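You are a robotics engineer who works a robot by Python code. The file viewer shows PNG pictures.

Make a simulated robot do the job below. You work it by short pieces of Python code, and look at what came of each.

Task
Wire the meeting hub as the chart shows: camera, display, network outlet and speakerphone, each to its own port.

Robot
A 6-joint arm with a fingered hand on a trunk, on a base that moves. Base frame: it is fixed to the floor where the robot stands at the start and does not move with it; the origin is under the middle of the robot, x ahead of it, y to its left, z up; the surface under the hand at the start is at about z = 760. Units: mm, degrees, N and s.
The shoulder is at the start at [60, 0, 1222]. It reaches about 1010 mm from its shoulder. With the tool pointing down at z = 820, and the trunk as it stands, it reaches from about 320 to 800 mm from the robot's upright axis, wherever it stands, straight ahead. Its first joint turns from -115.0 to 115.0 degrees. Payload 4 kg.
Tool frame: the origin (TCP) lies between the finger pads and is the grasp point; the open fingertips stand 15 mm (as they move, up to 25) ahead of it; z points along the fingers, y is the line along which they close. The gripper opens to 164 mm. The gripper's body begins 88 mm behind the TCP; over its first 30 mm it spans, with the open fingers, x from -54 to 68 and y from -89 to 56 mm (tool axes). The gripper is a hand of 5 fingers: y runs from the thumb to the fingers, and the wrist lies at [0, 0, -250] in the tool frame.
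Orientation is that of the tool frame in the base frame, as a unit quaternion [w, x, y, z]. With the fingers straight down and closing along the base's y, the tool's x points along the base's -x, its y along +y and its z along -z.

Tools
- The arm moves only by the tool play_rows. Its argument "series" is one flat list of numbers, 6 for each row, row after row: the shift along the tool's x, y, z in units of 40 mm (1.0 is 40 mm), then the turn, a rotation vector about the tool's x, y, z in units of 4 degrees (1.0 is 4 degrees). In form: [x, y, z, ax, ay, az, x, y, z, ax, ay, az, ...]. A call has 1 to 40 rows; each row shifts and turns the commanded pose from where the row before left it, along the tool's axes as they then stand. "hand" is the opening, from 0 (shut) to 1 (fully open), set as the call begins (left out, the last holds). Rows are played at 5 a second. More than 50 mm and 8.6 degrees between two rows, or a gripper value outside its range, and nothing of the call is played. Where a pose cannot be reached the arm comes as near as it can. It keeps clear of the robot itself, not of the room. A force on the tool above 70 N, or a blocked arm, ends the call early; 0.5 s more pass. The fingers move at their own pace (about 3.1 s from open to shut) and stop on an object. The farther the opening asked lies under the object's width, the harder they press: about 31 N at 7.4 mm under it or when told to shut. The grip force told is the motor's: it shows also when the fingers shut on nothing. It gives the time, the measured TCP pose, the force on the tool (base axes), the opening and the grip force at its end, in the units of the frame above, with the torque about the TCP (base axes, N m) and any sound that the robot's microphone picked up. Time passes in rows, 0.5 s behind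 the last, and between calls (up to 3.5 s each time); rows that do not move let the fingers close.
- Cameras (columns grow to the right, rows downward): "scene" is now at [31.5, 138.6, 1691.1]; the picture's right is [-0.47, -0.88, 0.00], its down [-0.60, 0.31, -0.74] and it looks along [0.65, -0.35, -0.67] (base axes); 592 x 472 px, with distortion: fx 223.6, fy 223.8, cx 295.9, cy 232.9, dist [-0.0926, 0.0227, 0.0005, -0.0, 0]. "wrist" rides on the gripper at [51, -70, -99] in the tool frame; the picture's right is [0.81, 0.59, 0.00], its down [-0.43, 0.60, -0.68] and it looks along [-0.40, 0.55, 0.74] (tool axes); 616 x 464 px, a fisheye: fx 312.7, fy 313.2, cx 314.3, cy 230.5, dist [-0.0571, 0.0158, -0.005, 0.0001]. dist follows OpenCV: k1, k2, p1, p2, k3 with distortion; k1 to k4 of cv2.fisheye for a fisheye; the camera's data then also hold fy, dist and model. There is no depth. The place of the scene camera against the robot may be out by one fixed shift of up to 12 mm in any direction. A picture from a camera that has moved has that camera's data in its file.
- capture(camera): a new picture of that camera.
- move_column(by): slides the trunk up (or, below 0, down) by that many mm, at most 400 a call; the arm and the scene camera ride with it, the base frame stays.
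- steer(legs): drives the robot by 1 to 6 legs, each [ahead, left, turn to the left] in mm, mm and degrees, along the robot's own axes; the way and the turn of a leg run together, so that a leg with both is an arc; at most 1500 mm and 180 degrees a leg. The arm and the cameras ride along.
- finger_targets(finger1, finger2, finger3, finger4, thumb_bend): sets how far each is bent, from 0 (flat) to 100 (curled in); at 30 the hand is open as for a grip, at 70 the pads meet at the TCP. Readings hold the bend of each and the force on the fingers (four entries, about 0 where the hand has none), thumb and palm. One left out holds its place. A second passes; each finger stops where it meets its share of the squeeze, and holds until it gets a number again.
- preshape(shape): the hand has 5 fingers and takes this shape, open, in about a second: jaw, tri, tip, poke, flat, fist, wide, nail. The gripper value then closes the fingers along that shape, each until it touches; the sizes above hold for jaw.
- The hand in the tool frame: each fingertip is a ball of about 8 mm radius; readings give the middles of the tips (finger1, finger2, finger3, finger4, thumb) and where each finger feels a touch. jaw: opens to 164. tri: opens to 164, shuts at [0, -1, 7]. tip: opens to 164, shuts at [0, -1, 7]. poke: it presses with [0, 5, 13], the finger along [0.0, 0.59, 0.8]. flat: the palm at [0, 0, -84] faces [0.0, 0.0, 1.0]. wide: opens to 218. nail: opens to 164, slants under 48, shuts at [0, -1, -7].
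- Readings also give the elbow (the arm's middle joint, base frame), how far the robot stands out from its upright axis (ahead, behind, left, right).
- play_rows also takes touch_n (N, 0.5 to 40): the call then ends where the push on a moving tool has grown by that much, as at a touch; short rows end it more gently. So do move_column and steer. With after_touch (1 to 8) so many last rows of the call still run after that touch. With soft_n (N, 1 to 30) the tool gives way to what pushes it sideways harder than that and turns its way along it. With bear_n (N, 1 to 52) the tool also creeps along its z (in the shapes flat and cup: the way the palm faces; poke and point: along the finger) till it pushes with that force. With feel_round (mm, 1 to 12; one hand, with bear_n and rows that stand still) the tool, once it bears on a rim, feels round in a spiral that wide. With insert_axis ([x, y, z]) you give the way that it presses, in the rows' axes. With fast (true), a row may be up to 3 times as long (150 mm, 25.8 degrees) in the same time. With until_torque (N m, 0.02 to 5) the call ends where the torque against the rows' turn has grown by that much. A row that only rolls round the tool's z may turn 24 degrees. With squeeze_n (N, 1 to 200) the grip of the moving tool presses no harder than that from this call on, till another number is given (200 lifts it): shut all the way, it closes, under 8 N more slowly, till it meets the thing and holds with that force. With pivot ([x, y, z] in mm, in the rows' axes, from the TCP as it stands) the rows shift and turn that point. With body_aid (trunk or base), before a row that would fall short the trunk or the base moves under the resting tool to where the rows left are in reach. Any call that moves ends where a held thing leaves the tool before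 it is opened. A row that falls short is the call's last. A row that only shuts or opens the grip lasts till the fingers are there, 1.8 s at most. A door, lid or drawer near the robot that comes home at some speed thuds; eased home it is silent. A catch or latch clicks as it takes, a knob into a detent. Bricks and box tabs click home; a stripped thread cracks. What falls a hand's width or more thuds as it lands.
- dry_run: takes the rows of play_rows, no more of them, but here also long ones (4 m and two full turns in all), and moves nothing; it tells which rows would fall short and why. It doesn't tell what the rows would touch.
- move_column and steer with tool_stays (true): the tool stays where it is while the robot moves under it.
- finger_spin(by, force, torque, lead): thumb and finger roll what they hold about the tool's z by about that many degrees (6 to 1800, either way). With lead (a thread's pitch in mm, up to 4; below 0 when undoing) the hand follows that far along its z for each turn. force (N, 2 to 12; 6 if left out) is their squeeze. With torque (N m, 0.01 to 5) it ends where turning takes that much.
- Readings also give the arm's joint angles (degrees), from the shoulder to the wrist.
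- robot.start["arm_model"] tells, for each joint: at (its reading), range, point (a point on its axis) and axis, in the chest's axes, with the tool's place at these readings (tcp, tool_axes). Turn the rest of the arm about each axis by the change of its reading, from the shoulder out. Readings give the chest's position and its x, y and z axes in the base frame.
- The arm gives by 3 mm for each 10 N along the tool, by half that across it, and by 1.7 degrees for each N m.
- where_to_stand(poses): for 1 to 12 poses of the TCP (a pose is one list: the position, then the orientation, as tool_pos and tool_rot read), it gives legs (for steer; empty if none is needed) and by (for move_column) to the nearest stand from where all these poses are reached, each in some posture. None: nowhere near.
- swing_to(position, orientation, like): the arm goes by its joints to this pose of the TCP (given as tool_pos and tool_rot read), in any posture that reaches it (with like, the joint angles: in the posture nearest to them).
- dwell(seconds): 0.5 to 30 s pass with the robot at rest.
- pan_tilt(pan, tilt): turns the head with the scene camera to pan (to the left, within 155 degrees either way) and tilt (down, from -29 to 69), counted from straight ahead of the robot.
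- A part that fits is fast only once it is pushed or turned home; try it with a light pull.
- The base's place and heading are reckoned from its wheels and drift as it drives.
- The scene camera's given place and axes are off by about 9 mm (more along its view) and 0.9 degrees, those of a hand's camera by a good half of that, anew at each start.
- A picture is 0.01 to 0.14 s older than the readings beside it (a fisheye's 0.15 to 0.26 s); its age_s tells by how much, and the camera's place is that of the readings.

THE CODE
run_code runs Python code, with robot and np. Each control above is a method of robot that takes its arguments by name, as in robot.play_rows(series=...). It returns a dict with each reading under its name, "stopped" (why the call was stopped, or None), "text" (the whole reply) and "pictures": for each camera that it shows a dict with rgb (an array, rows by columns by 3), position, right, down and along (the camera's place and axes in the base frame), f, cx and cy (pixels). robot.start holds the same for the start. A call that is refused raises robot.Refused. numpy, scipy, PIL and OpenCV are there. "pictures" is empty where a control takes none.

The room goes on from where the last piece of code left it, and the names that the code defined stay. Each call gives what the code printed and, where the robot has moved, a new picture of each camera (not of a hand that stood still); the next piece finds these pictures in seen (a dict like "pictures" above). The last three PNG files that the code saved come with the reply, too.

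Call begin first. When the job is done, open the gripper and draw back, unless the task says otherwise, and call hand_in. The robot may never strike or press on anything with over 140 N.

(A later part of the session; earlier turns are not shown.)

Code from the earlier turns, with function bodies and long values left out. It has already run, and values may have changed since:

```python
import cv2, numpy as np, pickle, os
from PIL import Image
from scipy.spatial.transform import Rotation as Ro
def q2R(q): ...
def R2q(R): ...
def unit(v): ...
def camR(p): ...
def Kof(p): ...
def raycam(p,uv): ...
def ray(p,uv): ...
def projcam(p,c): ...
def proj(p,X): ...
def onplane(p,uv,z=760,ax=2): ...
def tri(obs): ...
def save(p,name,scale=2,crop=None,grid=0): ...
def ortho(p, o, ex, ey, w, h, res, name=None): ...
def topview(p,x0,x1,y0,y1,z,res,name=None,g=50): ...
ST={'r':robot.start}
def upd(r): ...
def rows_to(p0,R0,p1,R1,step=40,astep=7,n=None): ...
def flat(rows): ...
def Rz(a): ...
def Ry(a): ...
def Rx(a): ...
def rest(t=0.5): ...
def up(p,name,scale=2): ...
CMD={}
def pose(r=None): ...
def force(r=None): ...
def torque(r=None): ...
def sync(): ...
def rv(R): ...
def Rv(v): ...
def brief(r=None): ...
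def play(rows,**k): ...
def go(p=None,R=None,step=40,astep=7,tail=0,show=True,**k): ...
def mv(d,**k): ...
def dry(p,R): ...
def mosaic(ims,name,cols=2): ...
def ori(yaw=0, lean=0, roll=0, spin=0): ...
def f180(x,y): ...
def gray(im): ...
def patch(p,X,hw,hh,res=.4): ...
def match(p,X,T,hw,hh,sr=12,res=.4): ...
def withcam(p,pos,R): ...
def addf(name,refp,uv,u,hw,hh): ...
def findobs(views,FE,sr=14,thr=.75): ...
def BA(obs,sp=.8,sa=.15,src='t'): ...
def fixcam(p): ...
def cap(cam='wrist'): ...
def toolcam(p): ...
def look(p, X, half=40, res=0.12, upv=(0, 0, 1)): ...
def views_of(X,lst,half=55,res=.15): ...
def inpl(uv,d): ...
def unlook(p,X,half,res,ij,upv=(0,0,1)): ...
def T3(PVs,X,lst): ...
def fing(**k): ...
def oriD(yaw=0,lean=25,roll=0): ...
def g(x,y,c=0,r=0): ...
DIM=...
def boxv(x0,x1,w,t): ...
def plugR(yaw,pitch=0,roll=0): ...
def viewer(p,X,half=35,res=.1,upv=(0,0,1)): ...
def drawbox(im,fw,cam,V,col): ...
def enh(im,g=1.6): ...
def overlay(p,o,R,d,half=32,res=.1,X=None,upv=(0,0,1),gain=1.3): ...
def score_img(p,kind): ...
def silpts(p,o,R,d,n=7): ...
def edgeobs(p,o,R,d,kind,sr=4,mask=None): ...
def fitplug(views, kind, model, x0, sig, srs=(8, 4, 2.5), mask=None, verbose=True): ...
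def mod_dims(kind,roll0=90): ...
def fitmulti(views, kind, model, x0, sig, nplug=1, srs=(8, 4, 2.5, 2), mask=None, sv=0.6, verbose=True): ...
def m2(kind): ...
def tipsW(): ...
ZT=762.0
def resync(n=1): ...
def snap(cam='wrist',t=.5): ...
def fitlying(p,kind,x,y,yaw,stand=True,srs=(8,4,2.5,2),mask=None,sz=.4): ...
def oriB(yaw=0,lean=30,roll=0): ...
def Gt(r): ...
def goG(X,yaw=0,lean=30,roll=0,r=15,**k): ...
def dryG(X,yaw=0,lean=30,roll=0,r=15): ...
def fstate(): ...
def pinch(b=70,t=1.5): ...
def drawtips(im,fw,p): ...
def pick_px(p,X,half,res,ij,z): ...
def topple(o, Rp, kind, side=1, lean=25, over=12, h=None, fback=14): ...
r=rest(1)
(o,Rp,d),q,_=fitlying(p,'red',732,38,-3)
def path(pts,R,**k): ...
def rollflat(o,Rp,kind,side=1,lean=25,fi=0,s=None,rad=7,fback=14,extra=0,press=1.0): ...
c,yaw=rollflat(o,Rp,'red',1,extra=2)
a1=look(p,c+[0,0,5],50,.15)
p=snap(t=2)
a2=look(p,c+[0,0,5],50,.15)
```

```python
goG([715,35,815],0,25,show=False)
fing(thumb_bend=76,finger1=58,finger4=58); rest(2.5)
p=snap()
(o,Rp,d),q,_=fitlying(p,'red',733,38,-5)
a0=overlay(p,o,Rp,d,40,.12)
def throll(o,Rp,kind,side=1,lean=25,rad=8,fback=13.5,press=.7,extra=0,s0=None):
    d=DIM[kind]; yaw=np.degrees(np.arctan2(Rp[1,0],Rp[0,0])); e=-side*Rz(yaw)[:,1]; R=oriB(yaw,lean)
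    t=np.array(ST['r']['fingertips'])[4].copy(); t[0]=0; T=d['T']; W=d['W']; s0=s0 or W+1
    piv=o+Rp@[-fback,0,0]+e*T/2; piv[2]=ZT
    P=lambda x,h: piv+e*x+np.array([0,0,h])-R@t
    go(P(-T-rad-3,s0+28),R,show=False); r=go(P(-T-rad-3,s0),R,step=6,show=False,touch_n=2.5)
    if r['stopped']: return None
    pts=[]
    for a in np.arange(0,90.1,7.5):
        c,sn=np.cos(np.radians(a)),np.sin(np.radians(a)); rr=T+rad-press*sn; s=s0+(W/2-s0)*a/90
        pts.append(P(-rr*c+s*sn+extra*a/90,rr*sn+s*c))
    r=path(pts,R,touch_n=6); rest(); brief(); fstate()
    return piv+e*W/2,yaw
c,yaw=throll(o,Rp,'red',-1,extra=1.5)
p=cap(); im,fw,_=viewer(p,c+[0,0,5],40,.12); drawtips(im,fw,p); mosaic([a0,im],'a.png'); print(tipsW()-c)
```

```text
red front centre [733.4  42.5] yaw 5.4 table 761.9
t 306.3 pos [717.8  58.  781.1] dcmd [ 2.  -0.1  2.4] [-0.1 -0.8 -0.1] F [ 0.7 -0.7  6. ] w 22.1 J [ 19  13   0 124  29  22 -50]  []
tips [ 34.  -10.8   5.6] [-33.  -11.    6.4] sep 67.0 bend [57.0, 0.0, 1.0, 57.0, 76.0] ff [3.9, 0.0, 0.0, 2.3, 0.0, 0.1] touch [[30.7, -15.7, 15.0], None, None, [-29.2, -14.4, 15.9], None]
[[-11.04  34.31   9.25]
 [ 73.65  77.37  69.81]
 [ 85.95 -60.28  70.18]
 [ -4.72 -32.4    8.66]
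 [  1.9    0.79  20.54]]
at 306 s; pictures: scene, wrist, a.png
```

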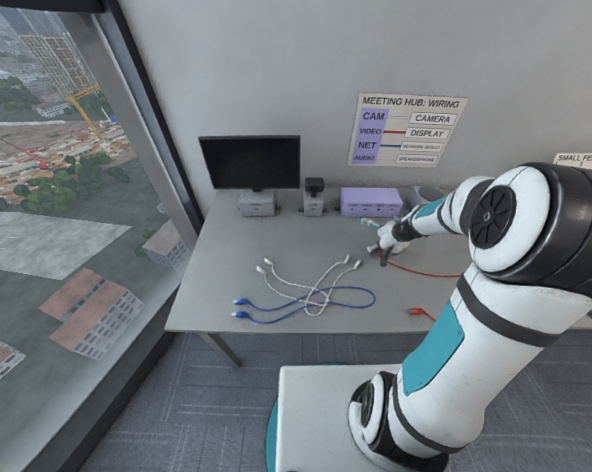

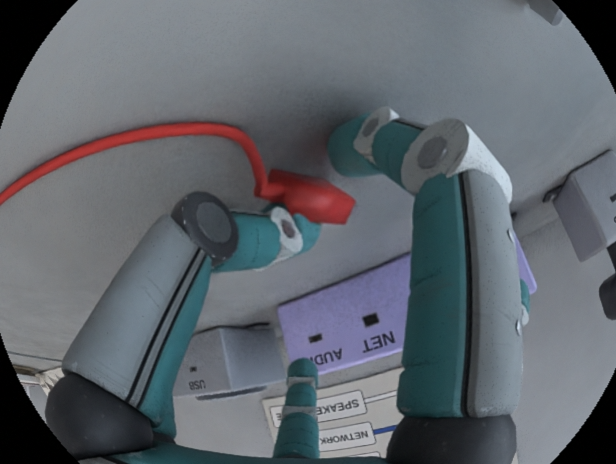

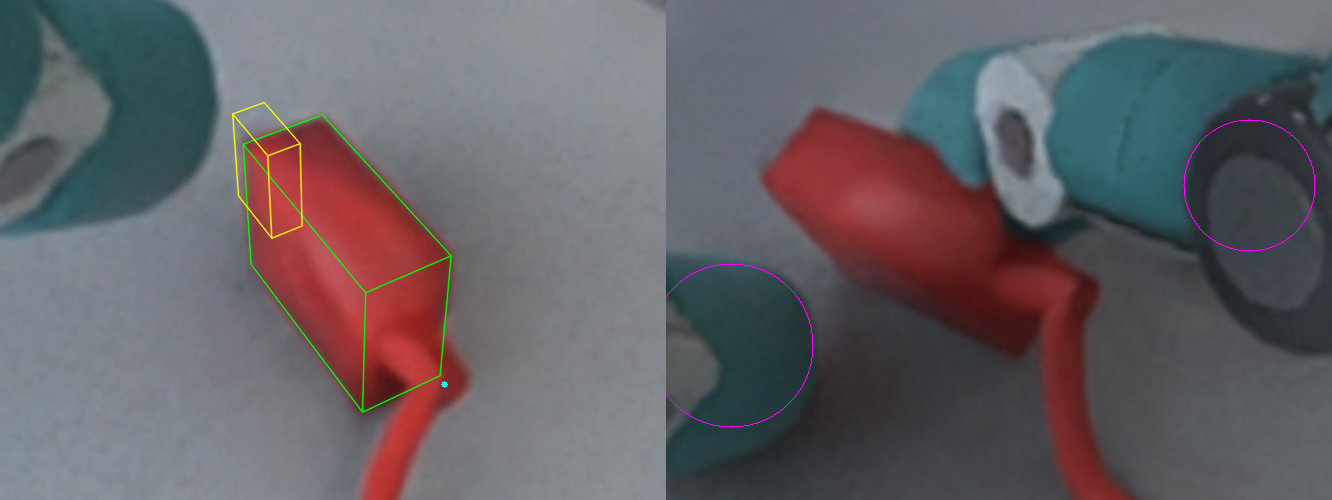

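```python
mv([0,0,8],step=2,show=False); mv([0,0,30],step=8,show=False)
p=snap(t=1)
def segplug(p,kind,X,rad=45,thr=None):
    # rough pose of a plug near X from its thick part
    S=score_img(p,kind); res=.4; z=ZT+DIM[kind]['W']/2
    q=dict(p,rgb=np.repeat(np.clip(S,0,255).astype(np.uint8)[...,None],3,2))
    im=ortho(q,[X[0]+rad,X[1]+rad,z],[0,-1,0],[-1,0,0],2*rad,2*rad,res)[...,0]
    if thr is None: thr=35 if kind!='white' else (np.median(im)+28)
    m=cv2.morphologyEx((im>thr).astype(np.uint8),cv2.MORPH_OPEN,cv2.getStructuringElement(cv2.MORPH_ELLIPSE,(19,19)))
    n,l,st,ce=cv2.connectedComponentsWithStats(m)
    k=min(range(1,n),key=lambda k:np.linalg.norm(ce[k]*res-rad))
    j,i=np.nonzero(l==k); P=np.c_[X[0]+rad-j*res,X[1]+rad-i*res]; c=P.mean(0); v=np.linalg.eigh(np.cov(P.T))[1][:,1]
    return c,np.degrees(np.arctan2(v[1],v[0]))
def findplug(p,kind,X,yaw,rad=45,thr=None,dy=(-20,-10,0,10,20)):
    c,y0=segplug(p,kind,X,rad,thr); y0=(y0-yaw+90)%180-90+yaw; d=DIM[kind]; best=None
    for k in dy:
        y=y0+k; f=c+14*Rz(y)[:2,0]
        m=lambda q:[(np.array([q[0],q[1],q[3]+d['W']/2]),plugR(q[2],0,90),d)]
        q,_=fitmulti([p],kind,m,[f[0],f[1],y,ZT],[10,10,15,.4],srs=(8,4,2.5,2),sv=.01,verbose=False)
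        ob=edgeobs(p,*m(q)[0],kind,1.2); sc=sum(min(w[5],40) for w in ob)
        if best is None or sc>best[0]: best=(sc,q,m(q)[0],len(ob))
    print(kind,'front',best[1][:2].round(1),'yaw',best[1][2].round(1),'table',best[1][3].round(1),'n',best[3])
    return best[2]
o,Rp,d=findplug(p,'red',[720,55],10)
a0=overlay(p,o,Rp,d,40,.12)
def throll(o,Rp,kind,side=1,lean=25,rad=8.5,wid=1.5,fback=13.5,press=1.5,a1=90,fi=4,nrm=50):
    d=DIM[kind]; yaw=np.degrees(np.arctan2(Rp[1,0],Rp[0,0])); e=-side*Rz(yaw)[:,1]; R=oriB(yaw,lean)
    t=np.array(ST['r']['fingertips'])[fi].copy(); T=d['T']+.2; W=d['W']+.4
    if fi==4: t[0]=0
    piv=o+Rp@[-fback,0,0]+e*T/2; piv[2]=ZT
    def cen(a):
        c,sn=np.cos(np.radians(a)),np.sin(np.radians(a)); b=max(a,nrm); s=W-rad*np.radians(b-nrm)
        C=np.array([-T*c+s*sn,T*sn+s*c]); return C+rad*np.array([-np.cos(np.radians(b)),np.sin(np.radians(b))])+[-wid,0]-[0,press]
    P=lambda q: piv+e*q[0]+np.array([0,0,q[1]])-R@t
    ROLL.update(P=P,cen=cen,R=R,c=piv+e*W/2,yaw=yaw,e=e,lean=lean)
    go(P(cen(0)+[0,25]),R,show=False); r=go(P(cen(0)+[0,4]),R,step=8,show=False)
    r=go(P(cen(0)),R,step=1,show=False,tail=2); print('start ff',r['finger forces'],r.get('touch'))
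    return rollon(7.5,a1)
ROLL={}
def rollon(a0,a1):
    r=path([ROLL['P'](ROLL['cen'](a)) for a in np.arange(a0,a1+.1,7.5)],ROLL['R'],touch_n=8); rest(); brief(); fstate()
def peek(X=None,half=40,res=.12):
    p=cap(); im,fw,_=viewer(p,ROLL['c']+[0,0,5] if X is None else X,half,res); return im
throll(o,Rp,'red',-1,a1=30); a1=peek()
rollon(37.5,60); a2=peek()
rollon(67.5,82.5); a3=peek()
mosaic([a0,a1,a2,a3],'a.png'); print(tipsW()-ROLL['c'])
```

```text
t 307.5 pos [716.1  57.4 782.1] dcmd [0. 0. 0.] [0. 0. 0.] F [-0.1 -0.1 -0.5] w 20.4 J [ 20  13   0 124  29  22 -50] STOP: stopped in row 4: the held thing left the tool; the commanded pose is now the measured one []
red front [729.4  67. ] yaw 24.1 table 761.5 n 29
start ff [0.1, 0.1, 0.0, 0.0, 0.0, 0.1] None
t 314.9 pos [715.3  60.  790. ] dcmd [0.3 0.1 0.9] [ 0.1  0.2 -0.2] F [0.  0.3 0.1] w 20.8 J [ 23  14   0 120  35  33 -75]  []
tips [ 33.4 -11.1   5. ] [-32.8 -10.9   7. ] sep 66.2 bend [57.0, 0.0, 1.0, 57.0, 76.0] ff [0.0, 0.0, 0.0, 0.1, 0.1, 0.0] touch None
t 316.8 pos [711.2  70.3 789.6] dcmd [ 0.9 -0.1  3.9] [ 0.1 -0.2 -0. ] F [ 0.8 -0.4  6.9] w 20.1 J [ 22  14   0 122  36  32 -75]  []
tips [ 33.4 -11.1   5. ] [-32.8 -10.9   7. ] sep 66.2 bend [57.0, 0.0, 1.0, 57.0, 74.0] ff [0.0, 0.0, 0.0, 0.0, 7.9, 0.1] touch [None, None, None, None, [-4.1, 1.1, 10.5]]
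t 318.5 pos [707.5  78.  785.6] dcmd [-0.2  1.8  5. ] [ 0.3 -0.1  0.1] F [-1.   4.2 11.1] w 20.5 J [ 21  13   0 123  36  31 -75]  []
tips [ 33.4 -11.1   5. ] [-32.8 -10.9   7. ] sep 66.2 bend [57.0, 0.0, 1.0, 57.0, 74.0] ff [0.0, 0.0, 0.1, 0.0, 11.9, 0.0] touch [None, None, None, None, [-4.9, 2.3, 9.6]]
[[-24.01  29.23  14.45]
 [ 43.03  98.14  73.94]
 [ 99.4  -28.05  73.41]
 [  4.1  -30.7   12.52]
 [ -2.4    2.3   24.84]]
at 319 s; pictures: scene, wrist, a.png
```

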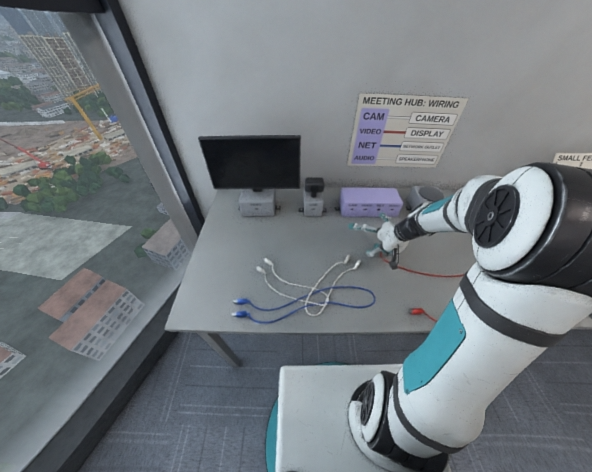

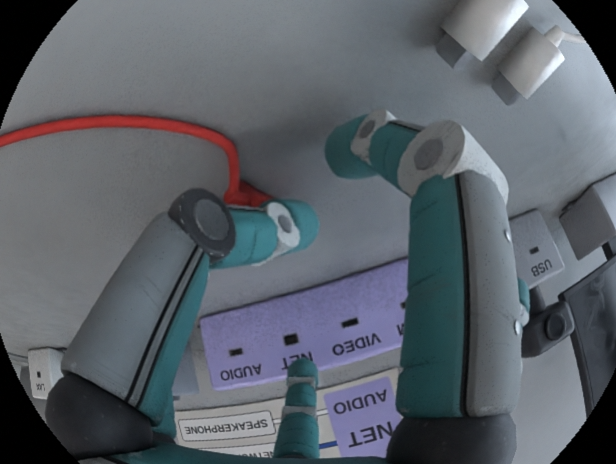

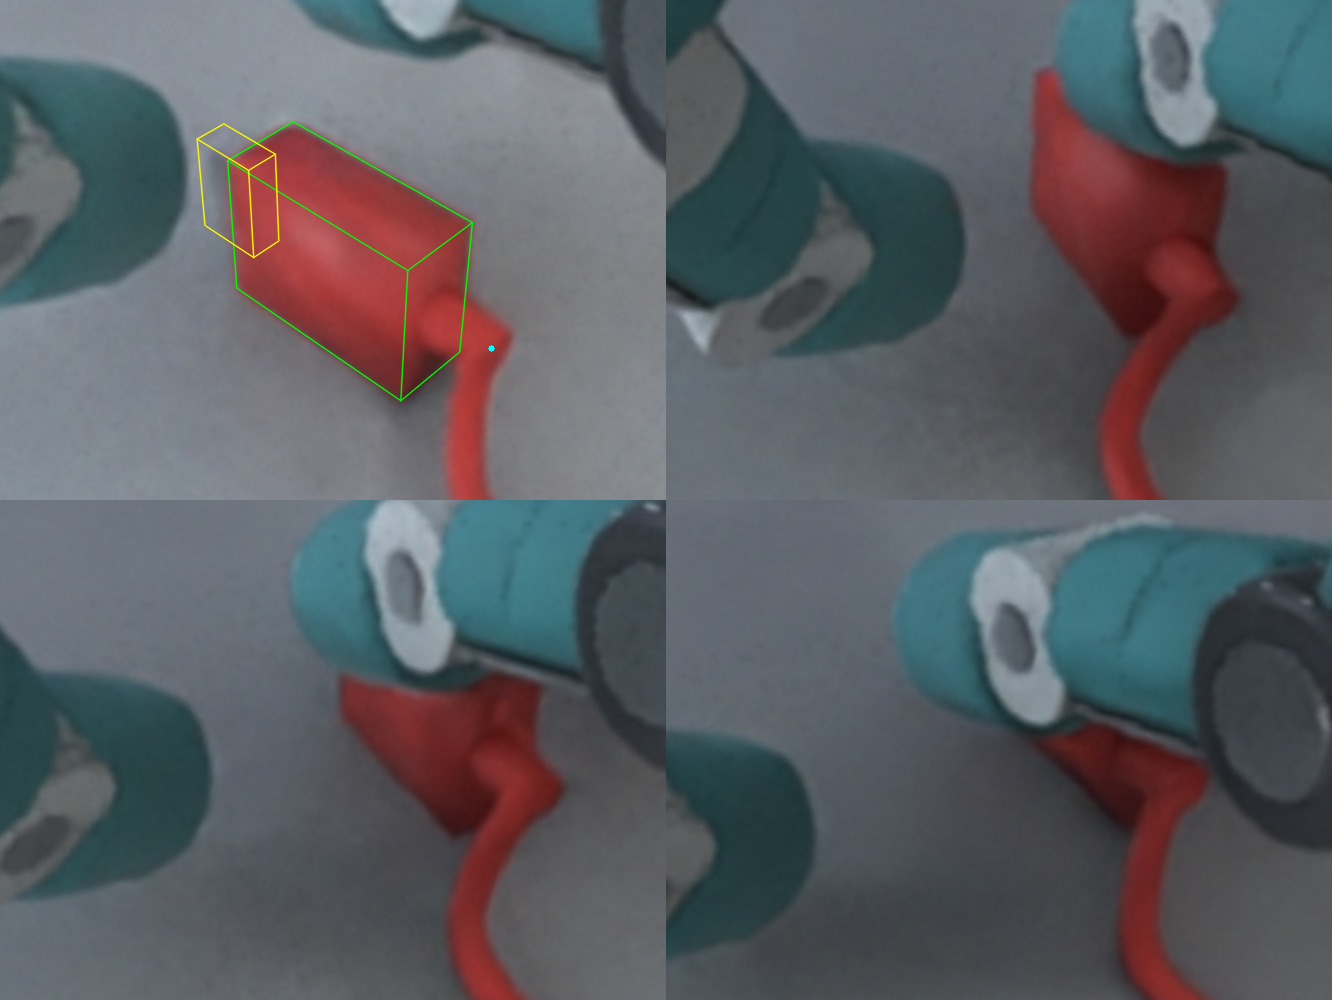

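```python
rest(); brief(); fstate()
e=ROLL['e']; ims=[]
mv([0,0,2.5],step=1,show=False)
for k in range(3):
    mv(e*3+[0,0,-1.8],step=1,show=False); rest(); brief(); fstate(); ims.append(peek())
    print((tipsW()[4]-ROLL['c'])@e,tipsW()[4][2]-ZT)
mosaic(ims,'a.png',3)
```

```text
t 319.1 pos [707.5  78.  785.7] dcmd [-0.2  1.8  5.1] [ 0.3 -0.1  0.1] F [-1.4  4.2 11. ] w 20.5 J [ 21  13   0 123  36  31 -75]  []
tips [ 33.4 -11.1   5. ] [-32.8 -10.9   7. ] sep 66.2 bend [57.0, 0.0, 1.0, 57.0, 74.0] ff [0.1, 0.0, 0.0, 0.1, 11.9, 0.1] touch [None, None, None, None, [-5.2, 1.3, 9.7]]
t 321.5 pos [708.   79.3 781.5] dcmd [1.6 0.4 0.2] [ 0.2  0.1 -0.1] F [ 0.2 -0.1 -0.1] w 17.6 J [ 21  14   0 123  36  31 -75]  []
tips [ 33.4 -11.1   5. ] [-32.8 -10.9   7. ] sep 66.2 bend [57.0, 0.0, 1.0, 57.0, 69.0] ff [0.0, 0.0, 0.1, 0.1, 0.0, 0.0] touch None
3.551576477522432 8.23690623386915
t 323.3 pos [705.2  81.8 782.2] dcmd [-0.   0.1  2.7] [ 0.   0.1 -0.2] F [-0.7 -0.5  3.2] w 19.1 J [ 21  13   0 124  36  30 -75]  []
tips [ 34.2 -10.6   7.4] [-33.3 -10.7   7.4] sep 67.5 bend [56.0, 0.0, 1.0, 57.0, 69.0] ff [1.0, 0.0, 0.0, 2.3, 0.1, 0.0] touch [[31.5, -15.6, 15.4], None, None, [-30.2, -14.5, 16.5], None]
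6.898201046868226 8.940353590629684
t 324.1 pos [705.1  82.3 781.9] dcmd [0. 0. 0.] [0. 0. 0.] F [-0.8 -0.1  1.1] w 16.8 J [ 21  13   0 124  37  30 -75] STOP: stopped in row 2: the held thing left the tool; the commanded pose is now the measured one []
t 324.7 pos [705.2  82.3 781.7] dcmd [ 0.1  0.  -0.2] [ 0.   0.  -0.2] F [-0.7  0.1  0.6] w 18.8 J [ 21  13   0 124  37  30 -75]  []
tips [ 34.  -10.7   5.6] [-34.9  -9.3   6.7] sep 68.9 bend [57.0, 0.0, 1.0, 56.0, 69.0] ff [0.0, 0.0, 0.1, 0.2, 0.1, 0.1] touch None
7.39561315566689 8.436906233869195
at 325 s; pictures: scene, wrist, a.png
```

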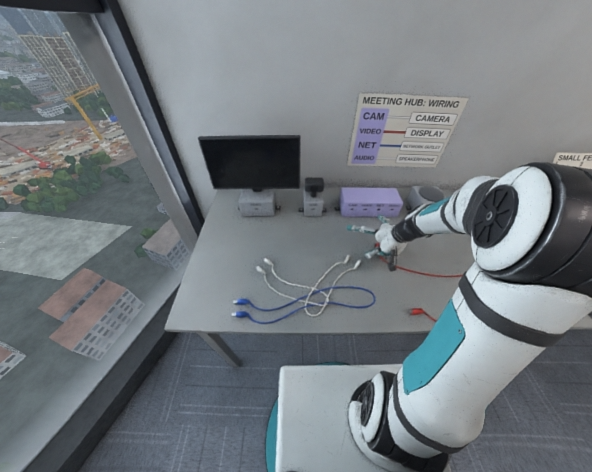

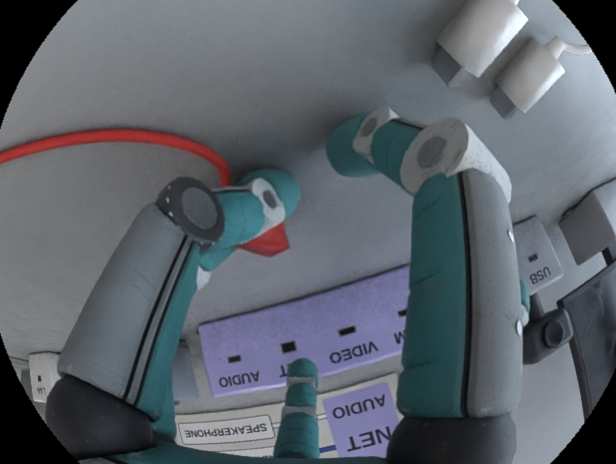

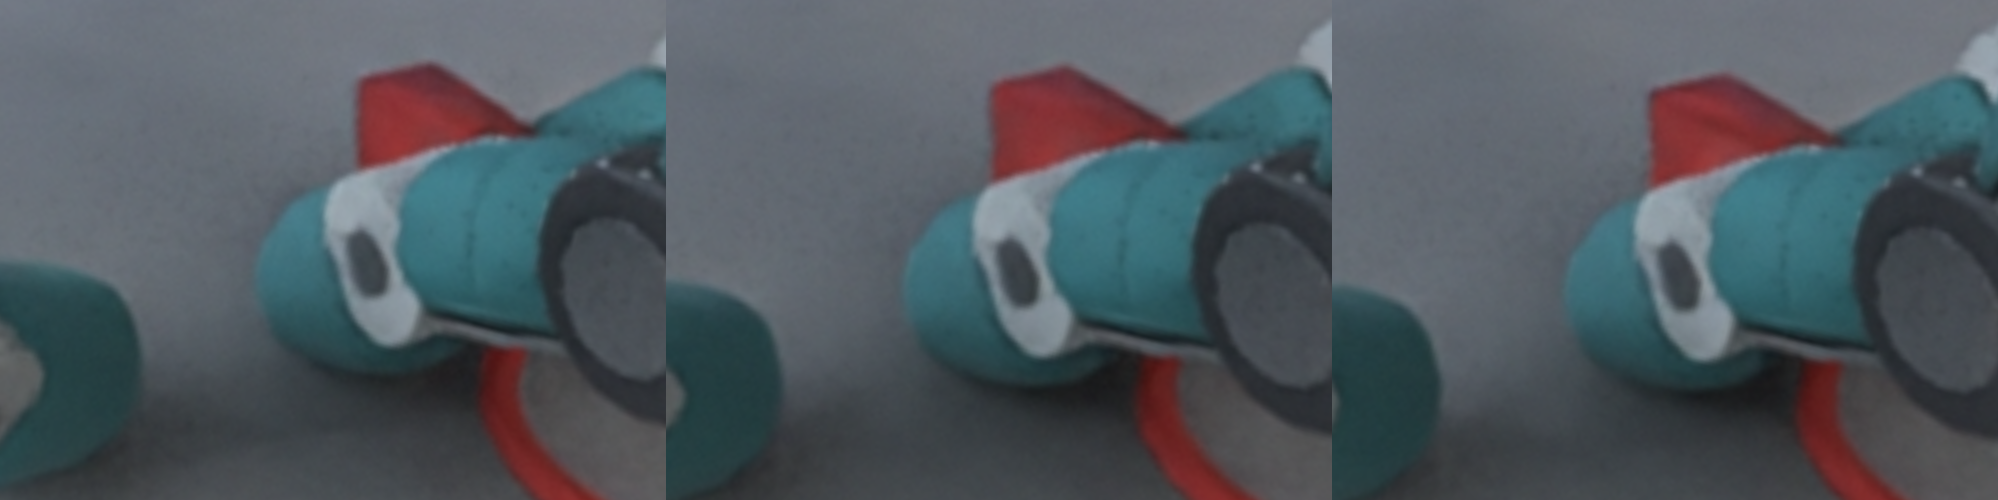

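```python
def lift(h,step=8):
    z=CMD['p'][2]+h
    for i in range(3):
        r=go([CMD['p'][0],CMD['p'][1],z],step=step,show=False)
        if not r['stopped']: break
lift(45)
fing(thumb_bend=100,finger2=77,finger1=58,finger4=58); r=rest(4); print(r['fingertips'],r['bend'])
goG([712,60,815],15,25,show=False)
p=snap()
o,Rp,d=findplug(p,'red',[712,60],20)
Image.fromarray(overlay(p,o,Rp,d,45,.12)).save('a.png')
```

```text
[[33.1, -10.9, 5.9], [-2.0, -2.8, -2.4], [-69.3, 94.7, -10.7], [-33.5, -11.0, 7.3], [0.4, 28.0, -40.2]] [57.0, 77.0, 1.0, 57.0, 100.0]
red front [723.6  72.6] yaw 23.4 table 761.6 n 27
at 333 s; pictures: scene, wrist, a.png
```

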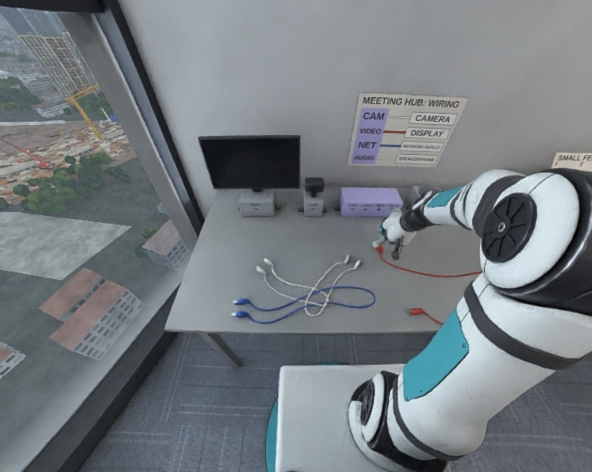

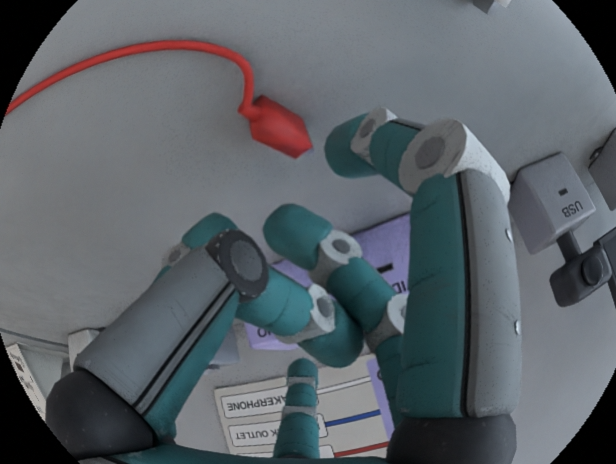

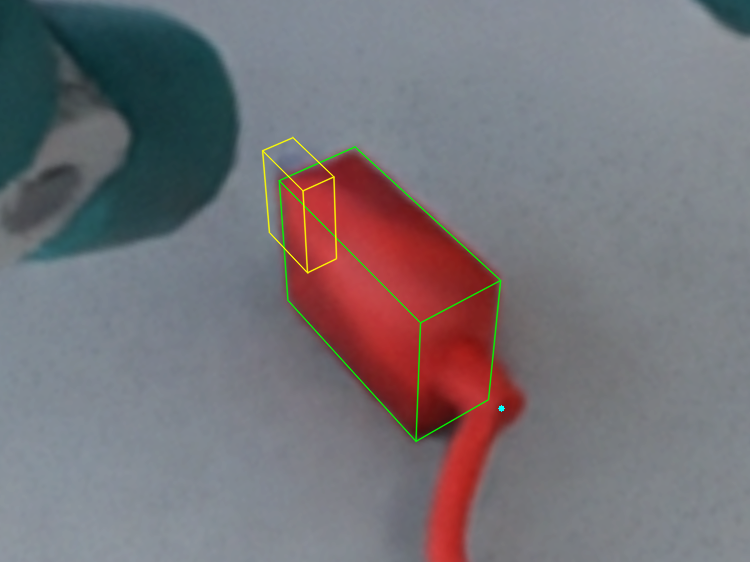

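```python
def roll2(o,Rp,kind,side=1,lean=25,rad=7.5,fback=17,s=14,hmin=21.5,a1=75,fi=1):
    d=DIM[kind]; yaw=np.degrees(np.arctan2(Rp[1,0],Rp[0,0])); e=-side*Rz(yaw)[:,1]; R=oriB(yaw,lean)
    t=np.array(ST['r']['fingertips'])[fi].copy(); T=d['T']; W=d['W']
    piv=o+Rp@[-fback,0,0]+e*T/2; piv[2]=ZT
    def cen(a):
        c,sn=np.cos(np.radians(a)),np.sin(np.radians(a)); rr=T+rad
        ss=max(s,(hmin-rr*sn)/c) if a<60 else s
        return np.array([-rr*c+ss*sn,rr*sn+ss*c])
    P=lambda q: piv+e*q[0]+np.array([0,0,q[1]])-R@t
    ROLL.update(P=P,cen=cen,R=R,c=piv+e*W/2,yaw=yaw,e=e,lean=lean)
    go(P(cen(0)+[-3,25]),R,show=False); r=go(P(cen(0)+[-3,3]),R,step=8,show=False); rest(); sync()
    r=go(P(cen(0)+[-3,0]),R,step=1,show=False); print('start ff',r['finger forces'],r.get('touch'))
    return rollon(0,a1)
roll2(o,Rp,'red',1,a1=30); a1=peek()
rollon(37.5,52.5); a2=peek()
rollon(60,75); a3=peek()
mosaic([a1,a2,a3],'a.png',3); print((tipsW()-ROLL['c'])@Rz(ROLL['yaw']))
```

```text
start ff [0.0, 0.0, 0.1, 0.1, 0.1, 0.0] None
t 338.4 pos [709.7  73.4 784.7] dcmd [0.5 1.2 2.2] [ 0.4  0.  -0.2] F [0.  0.4 0.2] w 53.8 J [ 22  14   0 122  36  31 -74]  []
tips [ 33.1 -10.9   5.9] [-33.5 -11.    7.3] sep 66.6 bend [57.0, 77.0, 1.0, 57.0, 99.0] ff [0.1, 0.1, 0.0, 0.0, 0.0, 0.1] touch None
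t 339.9 pos [714.3  66.  784.2] dcmd [1.7 1.9 0.1] [ 0.4  0.  -0.2] F [ 0.2 -0.1 -0.1] w 53.7 J [ 22  14   0 121  36  32 -75]  []
tips [ 33.1 -10.9   5.9] [-33.5 -11.    7.3] sep 66.6 bend [57.0, 77.0, 1.0, 57.0, 100.0] ff [0.1, 0.0, 0.1, 0.1, 0.0, 0.0] touch None
t 341.3 pos [717.2  55.9 783.2] dcmd [ 1.1 -0.1  0.8] [ 0.4  0.  -0.2] F [-0.3 -0.1  0. ] w 53.6 J [ 23  16   0 120  36  32 -76]  []
tips [ 33.1 -10.9   5.9] [-33.5 -11.    7.3] sep 66.6 bend [57.0, 77.0, 1.0, 57.0, 100.0] ff [0.0, 0.0, 0.0, 0.0, 0.0, 0.0] touch None
[[ -2.77  36.07  11.42]
 [  0.93   0.89  22.17]
 [ 85.48 -66.95  70.69]
 [ -2.47 -30.53   9.73]
 [ 12.78   2.98  69.49]]
at 341 s; pictures: scene, wrist, a.png
```

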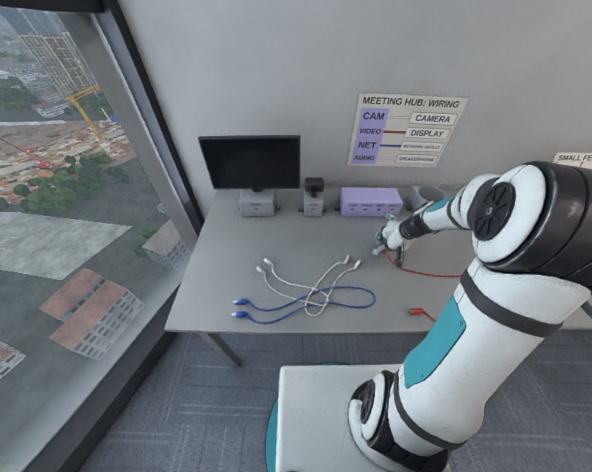

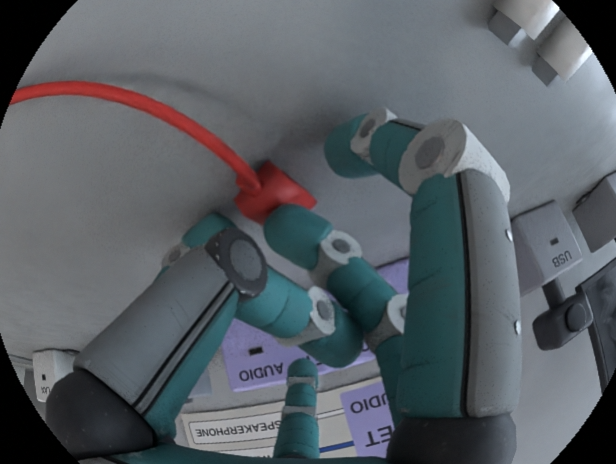

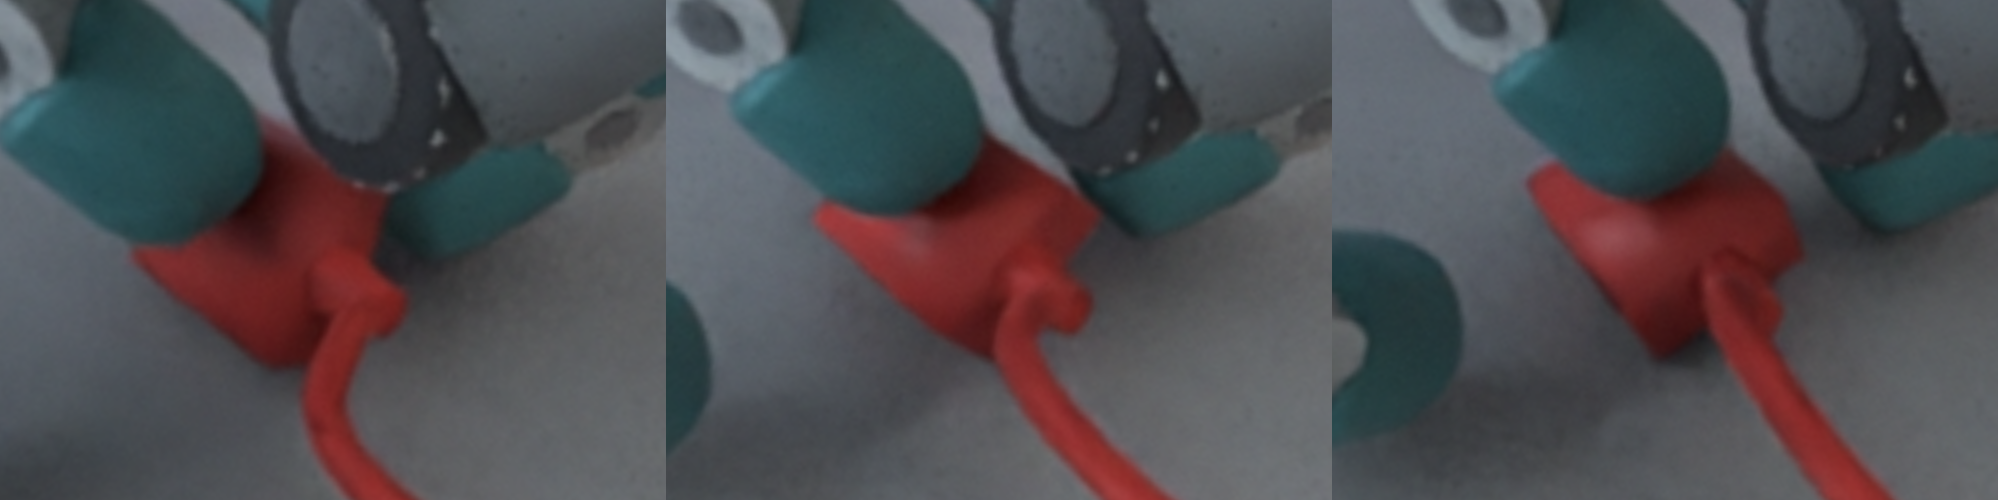

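```python
def tealmask(p,dil=2):
    im=cv2.GaussianBlur(p['rgb'],(0,0),.8).astype(int); m=((im[...,1]-im[...,0]>22)&(im[...,1]-im[...,2]>-14)).astype(np.uint8)
    return cv2.dilate(m,cv2.getStructuringElement(cv2.MORPH_ELLIPSE,(2*dil+1,2*dil+1)))>0
def fittilt(p,kind,c,yaw,roll,srs=(8,4,2.5,2),sig=(4,4,8,15,.5,3)):
    d=DIM[kind]; f=np.array(c[:2],float)
    def m(q):
        a=np.radians(q[3]); h=abs(np.sin(a))*d['W']/2+abs(np.cos(a))*d['T']/2
        return [(np.array([q[0],q[1],q[4]+h+max(0,28*np.sin(np.radians(q[5])))]),plugR(q[2],q[5],q[3]),d)]
    q,_=fitmulti([p],kind,m,[f[0],f[1],yaw,roll,ZT,0],sig,srs=srs,sv=.01,mask=tealmask(p),verbose=False)
    print('front',q[:2].round(1),'yaw,roll,table,pitch',q[2:].round(1)); return m(q)[0]
p=snap()
o,Rp,d=fittilt(p,'red',ROLL['c']+17*Rz(ROLL['yaw'])[:,0],ROLL['yaw'],-15)
a1=overlay(p,o,Rp,d,35,.1)
G=p['tp']+p['tR']@Gt(17); print('plug front rel. grasp centre (f,l,h)',(o-G)@Rz(ROLL['yaw']))
Image.fromarray(a1).save('a.png')
```

```text
front [729.1  56.6] yaw,roll,table,pitch [ 19.6 -22.5 761.9  -0. ]
plug front rel. grasp centre (f,l,h) [12.91 -4.08 -3.87]
at 342 s; pictures: scene, wrist, a.png
```

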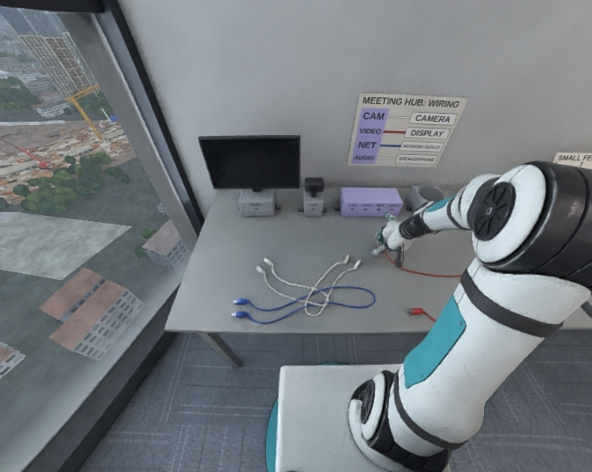

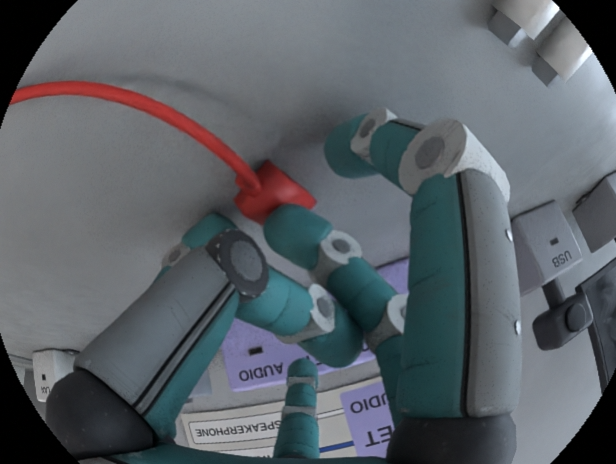

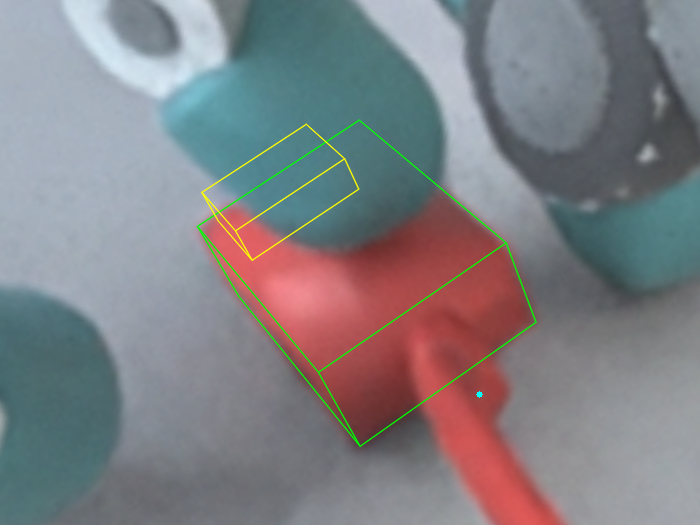

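```python
Y=Rz(ROLL['yaw'])
fing(finger1=61,finger4=61)
mv(Y@[-1.5,-4,-1.5],step=1,show=False)
r=mv([0,0,-3],step=.5,touch_n=1.5); p=snap(); fstate()
o,Rp,d=fittilt(p,'red',o,19,-8)
a1=overlay(p,o,Rp,d,35,.1)
G=p['tp']+p['tR']@Gt(17); print('plug front rel. grasp centre (f,l,h)',(o-G)@Y, tipsW()[:,2]-ZT,force())
Image.fromarray(a1).save('a.png')
```

```text
t 346.0 pos [717.6  53.4 779. ] dcmd [0. 0. 0.] [0. 0. 0.] F [-0.3 -0.3  0.9] w 49.2 J [ 24  16   0 120  36  32 -76] STOP: stopped in row 6: the force on the tool changed by as much as was asked; the commanded pose now lies on the row's line, as far along as the tool got []
tips [25.  -8.   5.8] [-26.4  -6.7   6.3] sep 51.4 bend [61.0, 77.0, 1.0, 61.0, 100.0] ff [0.0, 0.1, 0.0, 0.6, 0.0, 0.1] touch [None, None, None, [-22.1, -11.0, 17.1], None]
front [729.3  55. ] yaw,roll,table,pitch [ 16.6  -1.2 761.7  -0. ]
plug front rel. grasp centre (f,l,h) [13.36 -3.19 -3.3 ] [ 8.7  17.65 66.69  8.5  65.49] [-0.32  0.28  1.02]
at 346 s; pictures: scene, wrist, a.png
```

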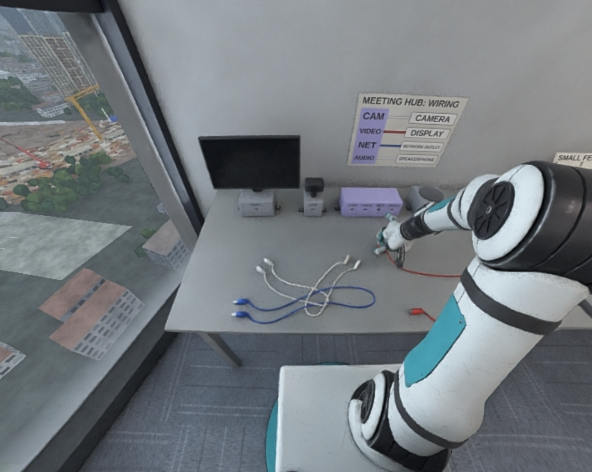

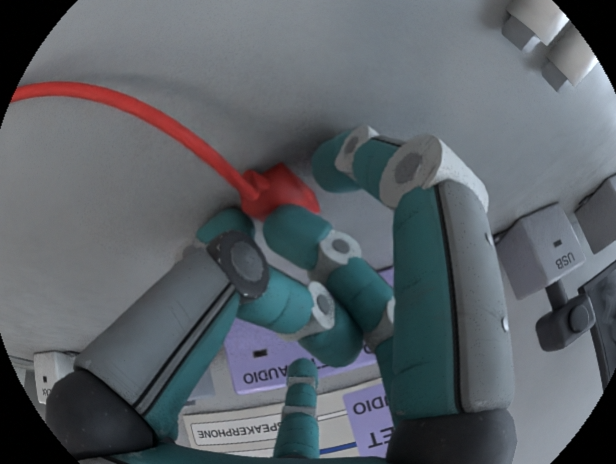

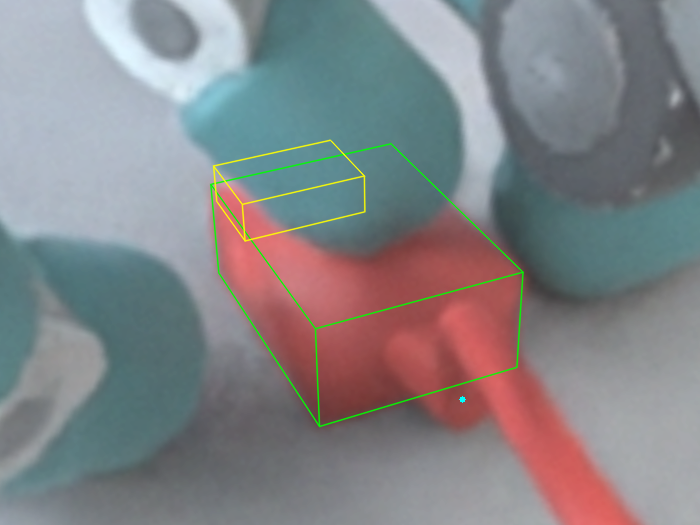

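```python
pinch(70)
p=cap(); a1=viewer(p,o+Rp@[-12,0,0],35,.1)[0]
mv([0,0,12],step=2); rest(1); fstate()
p=cap(); a2=viewer(p,o+Rp@[-12,0,12],35,.1)[0]
fing(finger2=100); rest(2); fstate()
p=snap(); a3=viewer(p,o+Rp@[-12,0,12],35,.1)[0]
mosaic([a1,a2,a3],'a.png',3)
```

```text
tips [12.1 -2.8  9.9] [-21.6  -4.4   8.7] sep 33.8 bend [66.0, 77.0, 1.0, 62.0, 100.0] ff [5.0, 0.1, 0.0, 6.0, 0.0, 0.0] touch [[5.3, -3.5, 9.1], None, None, [-15.7, -6.6, 12.4], None]
t 350.9 pos [716.2  54.8 791.4] dcmd [-1.3  1.6  0.2] [0. 0. 0.] F [0.4 0.7 0. ] w 45.1 J [ 24  15   0 120  35  33 -75]  []
tips [11.6 -4.3 10.1] [-21.6  -6.2  10.4] sep 33.3 bend [66.0, 77.0, 1.0, 62.0, 100.0] ff [4.1, 0.0, 0.0, 4.0, 0.1, 0.1] touch [[5.6, -5.1, 9.6], None, None, [-16.2, -5.1, 9.7], None]
tips [11.6 -4.3 10.1] [-21.6  -6.2  10.4] sep 33.3 bend [66.0, 86.0, 1.0, 62.0, 100.0] ff [4.1, 0.0, 0.0, 4.0, 0.1, 0.0] touch [[5.6, -5.1, 9.8], None, None, [-16.0, -5.2, 9.7], None]
at 356 s; pictures: scene, wrist
```

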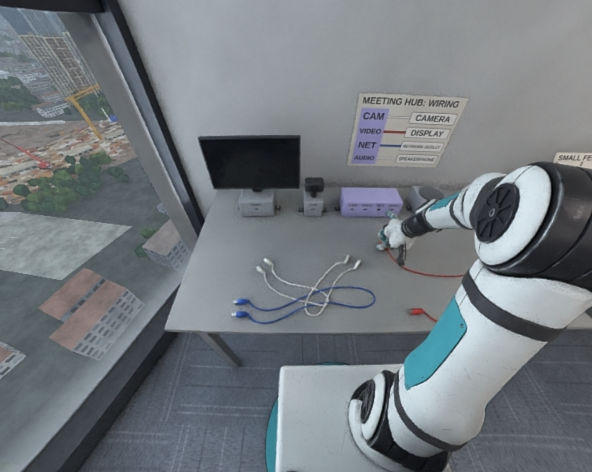

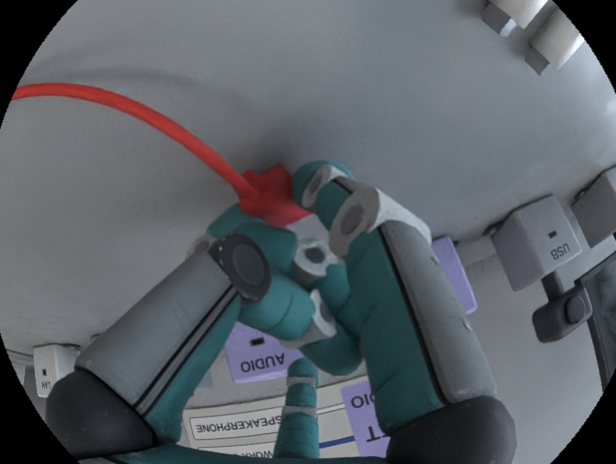

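```python
rest(2); fstate(); print(ST['r']['fingertips'])
p=snap()
def fithand(p,kind,o0,R0,srs=(6,4,2.5,2),sig=(3,3,1.5,6,6,6),dil=2,verbose=True):
    # o0,R0 in tool frame; fit in tool frame
    tc=toolcam(p); d=DIM[kind]
    m=lambda q:[(o0+R0@q[:3],R0@Rv(q[3:6]),d)]
    q,_=fitmulti([tc],kind,m,np.zeros(6),sig,srs=srs,sv=.01,mask=tealmask(p,dil),verbose=verbose)
    return m(q)[0][:2]
def showhand(p,kind,ot,Rt,half=30,res=.08,gain=1.3):
    return overlay(p,p['tp']+p['tR']@ot,p['tR']@Rt,DIM[kind],half,res,X=p['tp']+p['tR']@(ot+Rt@[-8,0,0]),gain=gain)
ot=p['tR'].T@(o+[0,0,12]-p['tp']); Rt=p['tR'].T@Rp
ot,Rt=fithand(p,'red',ot,Rt)
t=np.array(ST['r']['fingertips'])
print('tips in plug frame',(t[0]-ot)@Rt,(t[3]-ot)@Rt, 'world ypr',Ro.from_matrix(p['tR']@Rt).as_euler('ZYX',degrees=True))
mosaic([showhand(p,'red',ot,Rt),viewer(p,p['tp']+p['tR']@(ot+Rt@[-8,0,0]),30,.08)[0]],'h.png')
```

```text
tips [11.6 -4.3 10.1] [-21.6  -6.2  10.4] sep 33.3 bend [66.0, 86.0, 1.0, 62.0, 100.0] ff [4.0, 0.0, 0.0, 4.0, 0.1, 0.0] touch [[6.3, -5.0, 10.0], None, None, [-15.7, -4.6, 10.2], None]
[[11.6, -4.3, 10.1], [-9.3, -12.6, -20.2], [-69.3, 94.7, -10.7], [-21.6, -6.2, 10.4], [0.3, 29.3, -42.9]]
n [[20]] med px 0.16 
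 x [ 0.55  0.75 -2.51  4.17  2.93  1.66] 
 sd [0.58 0.38 0.35 0.76 0.6  0.67]
tips in plug frame [-13.9   14.96   2.1 ] [-12.55 -18.26   2.64] world ypr [18.29  2.9   3.01]
at 358 s; pictures: scene, wrist, h.png
```

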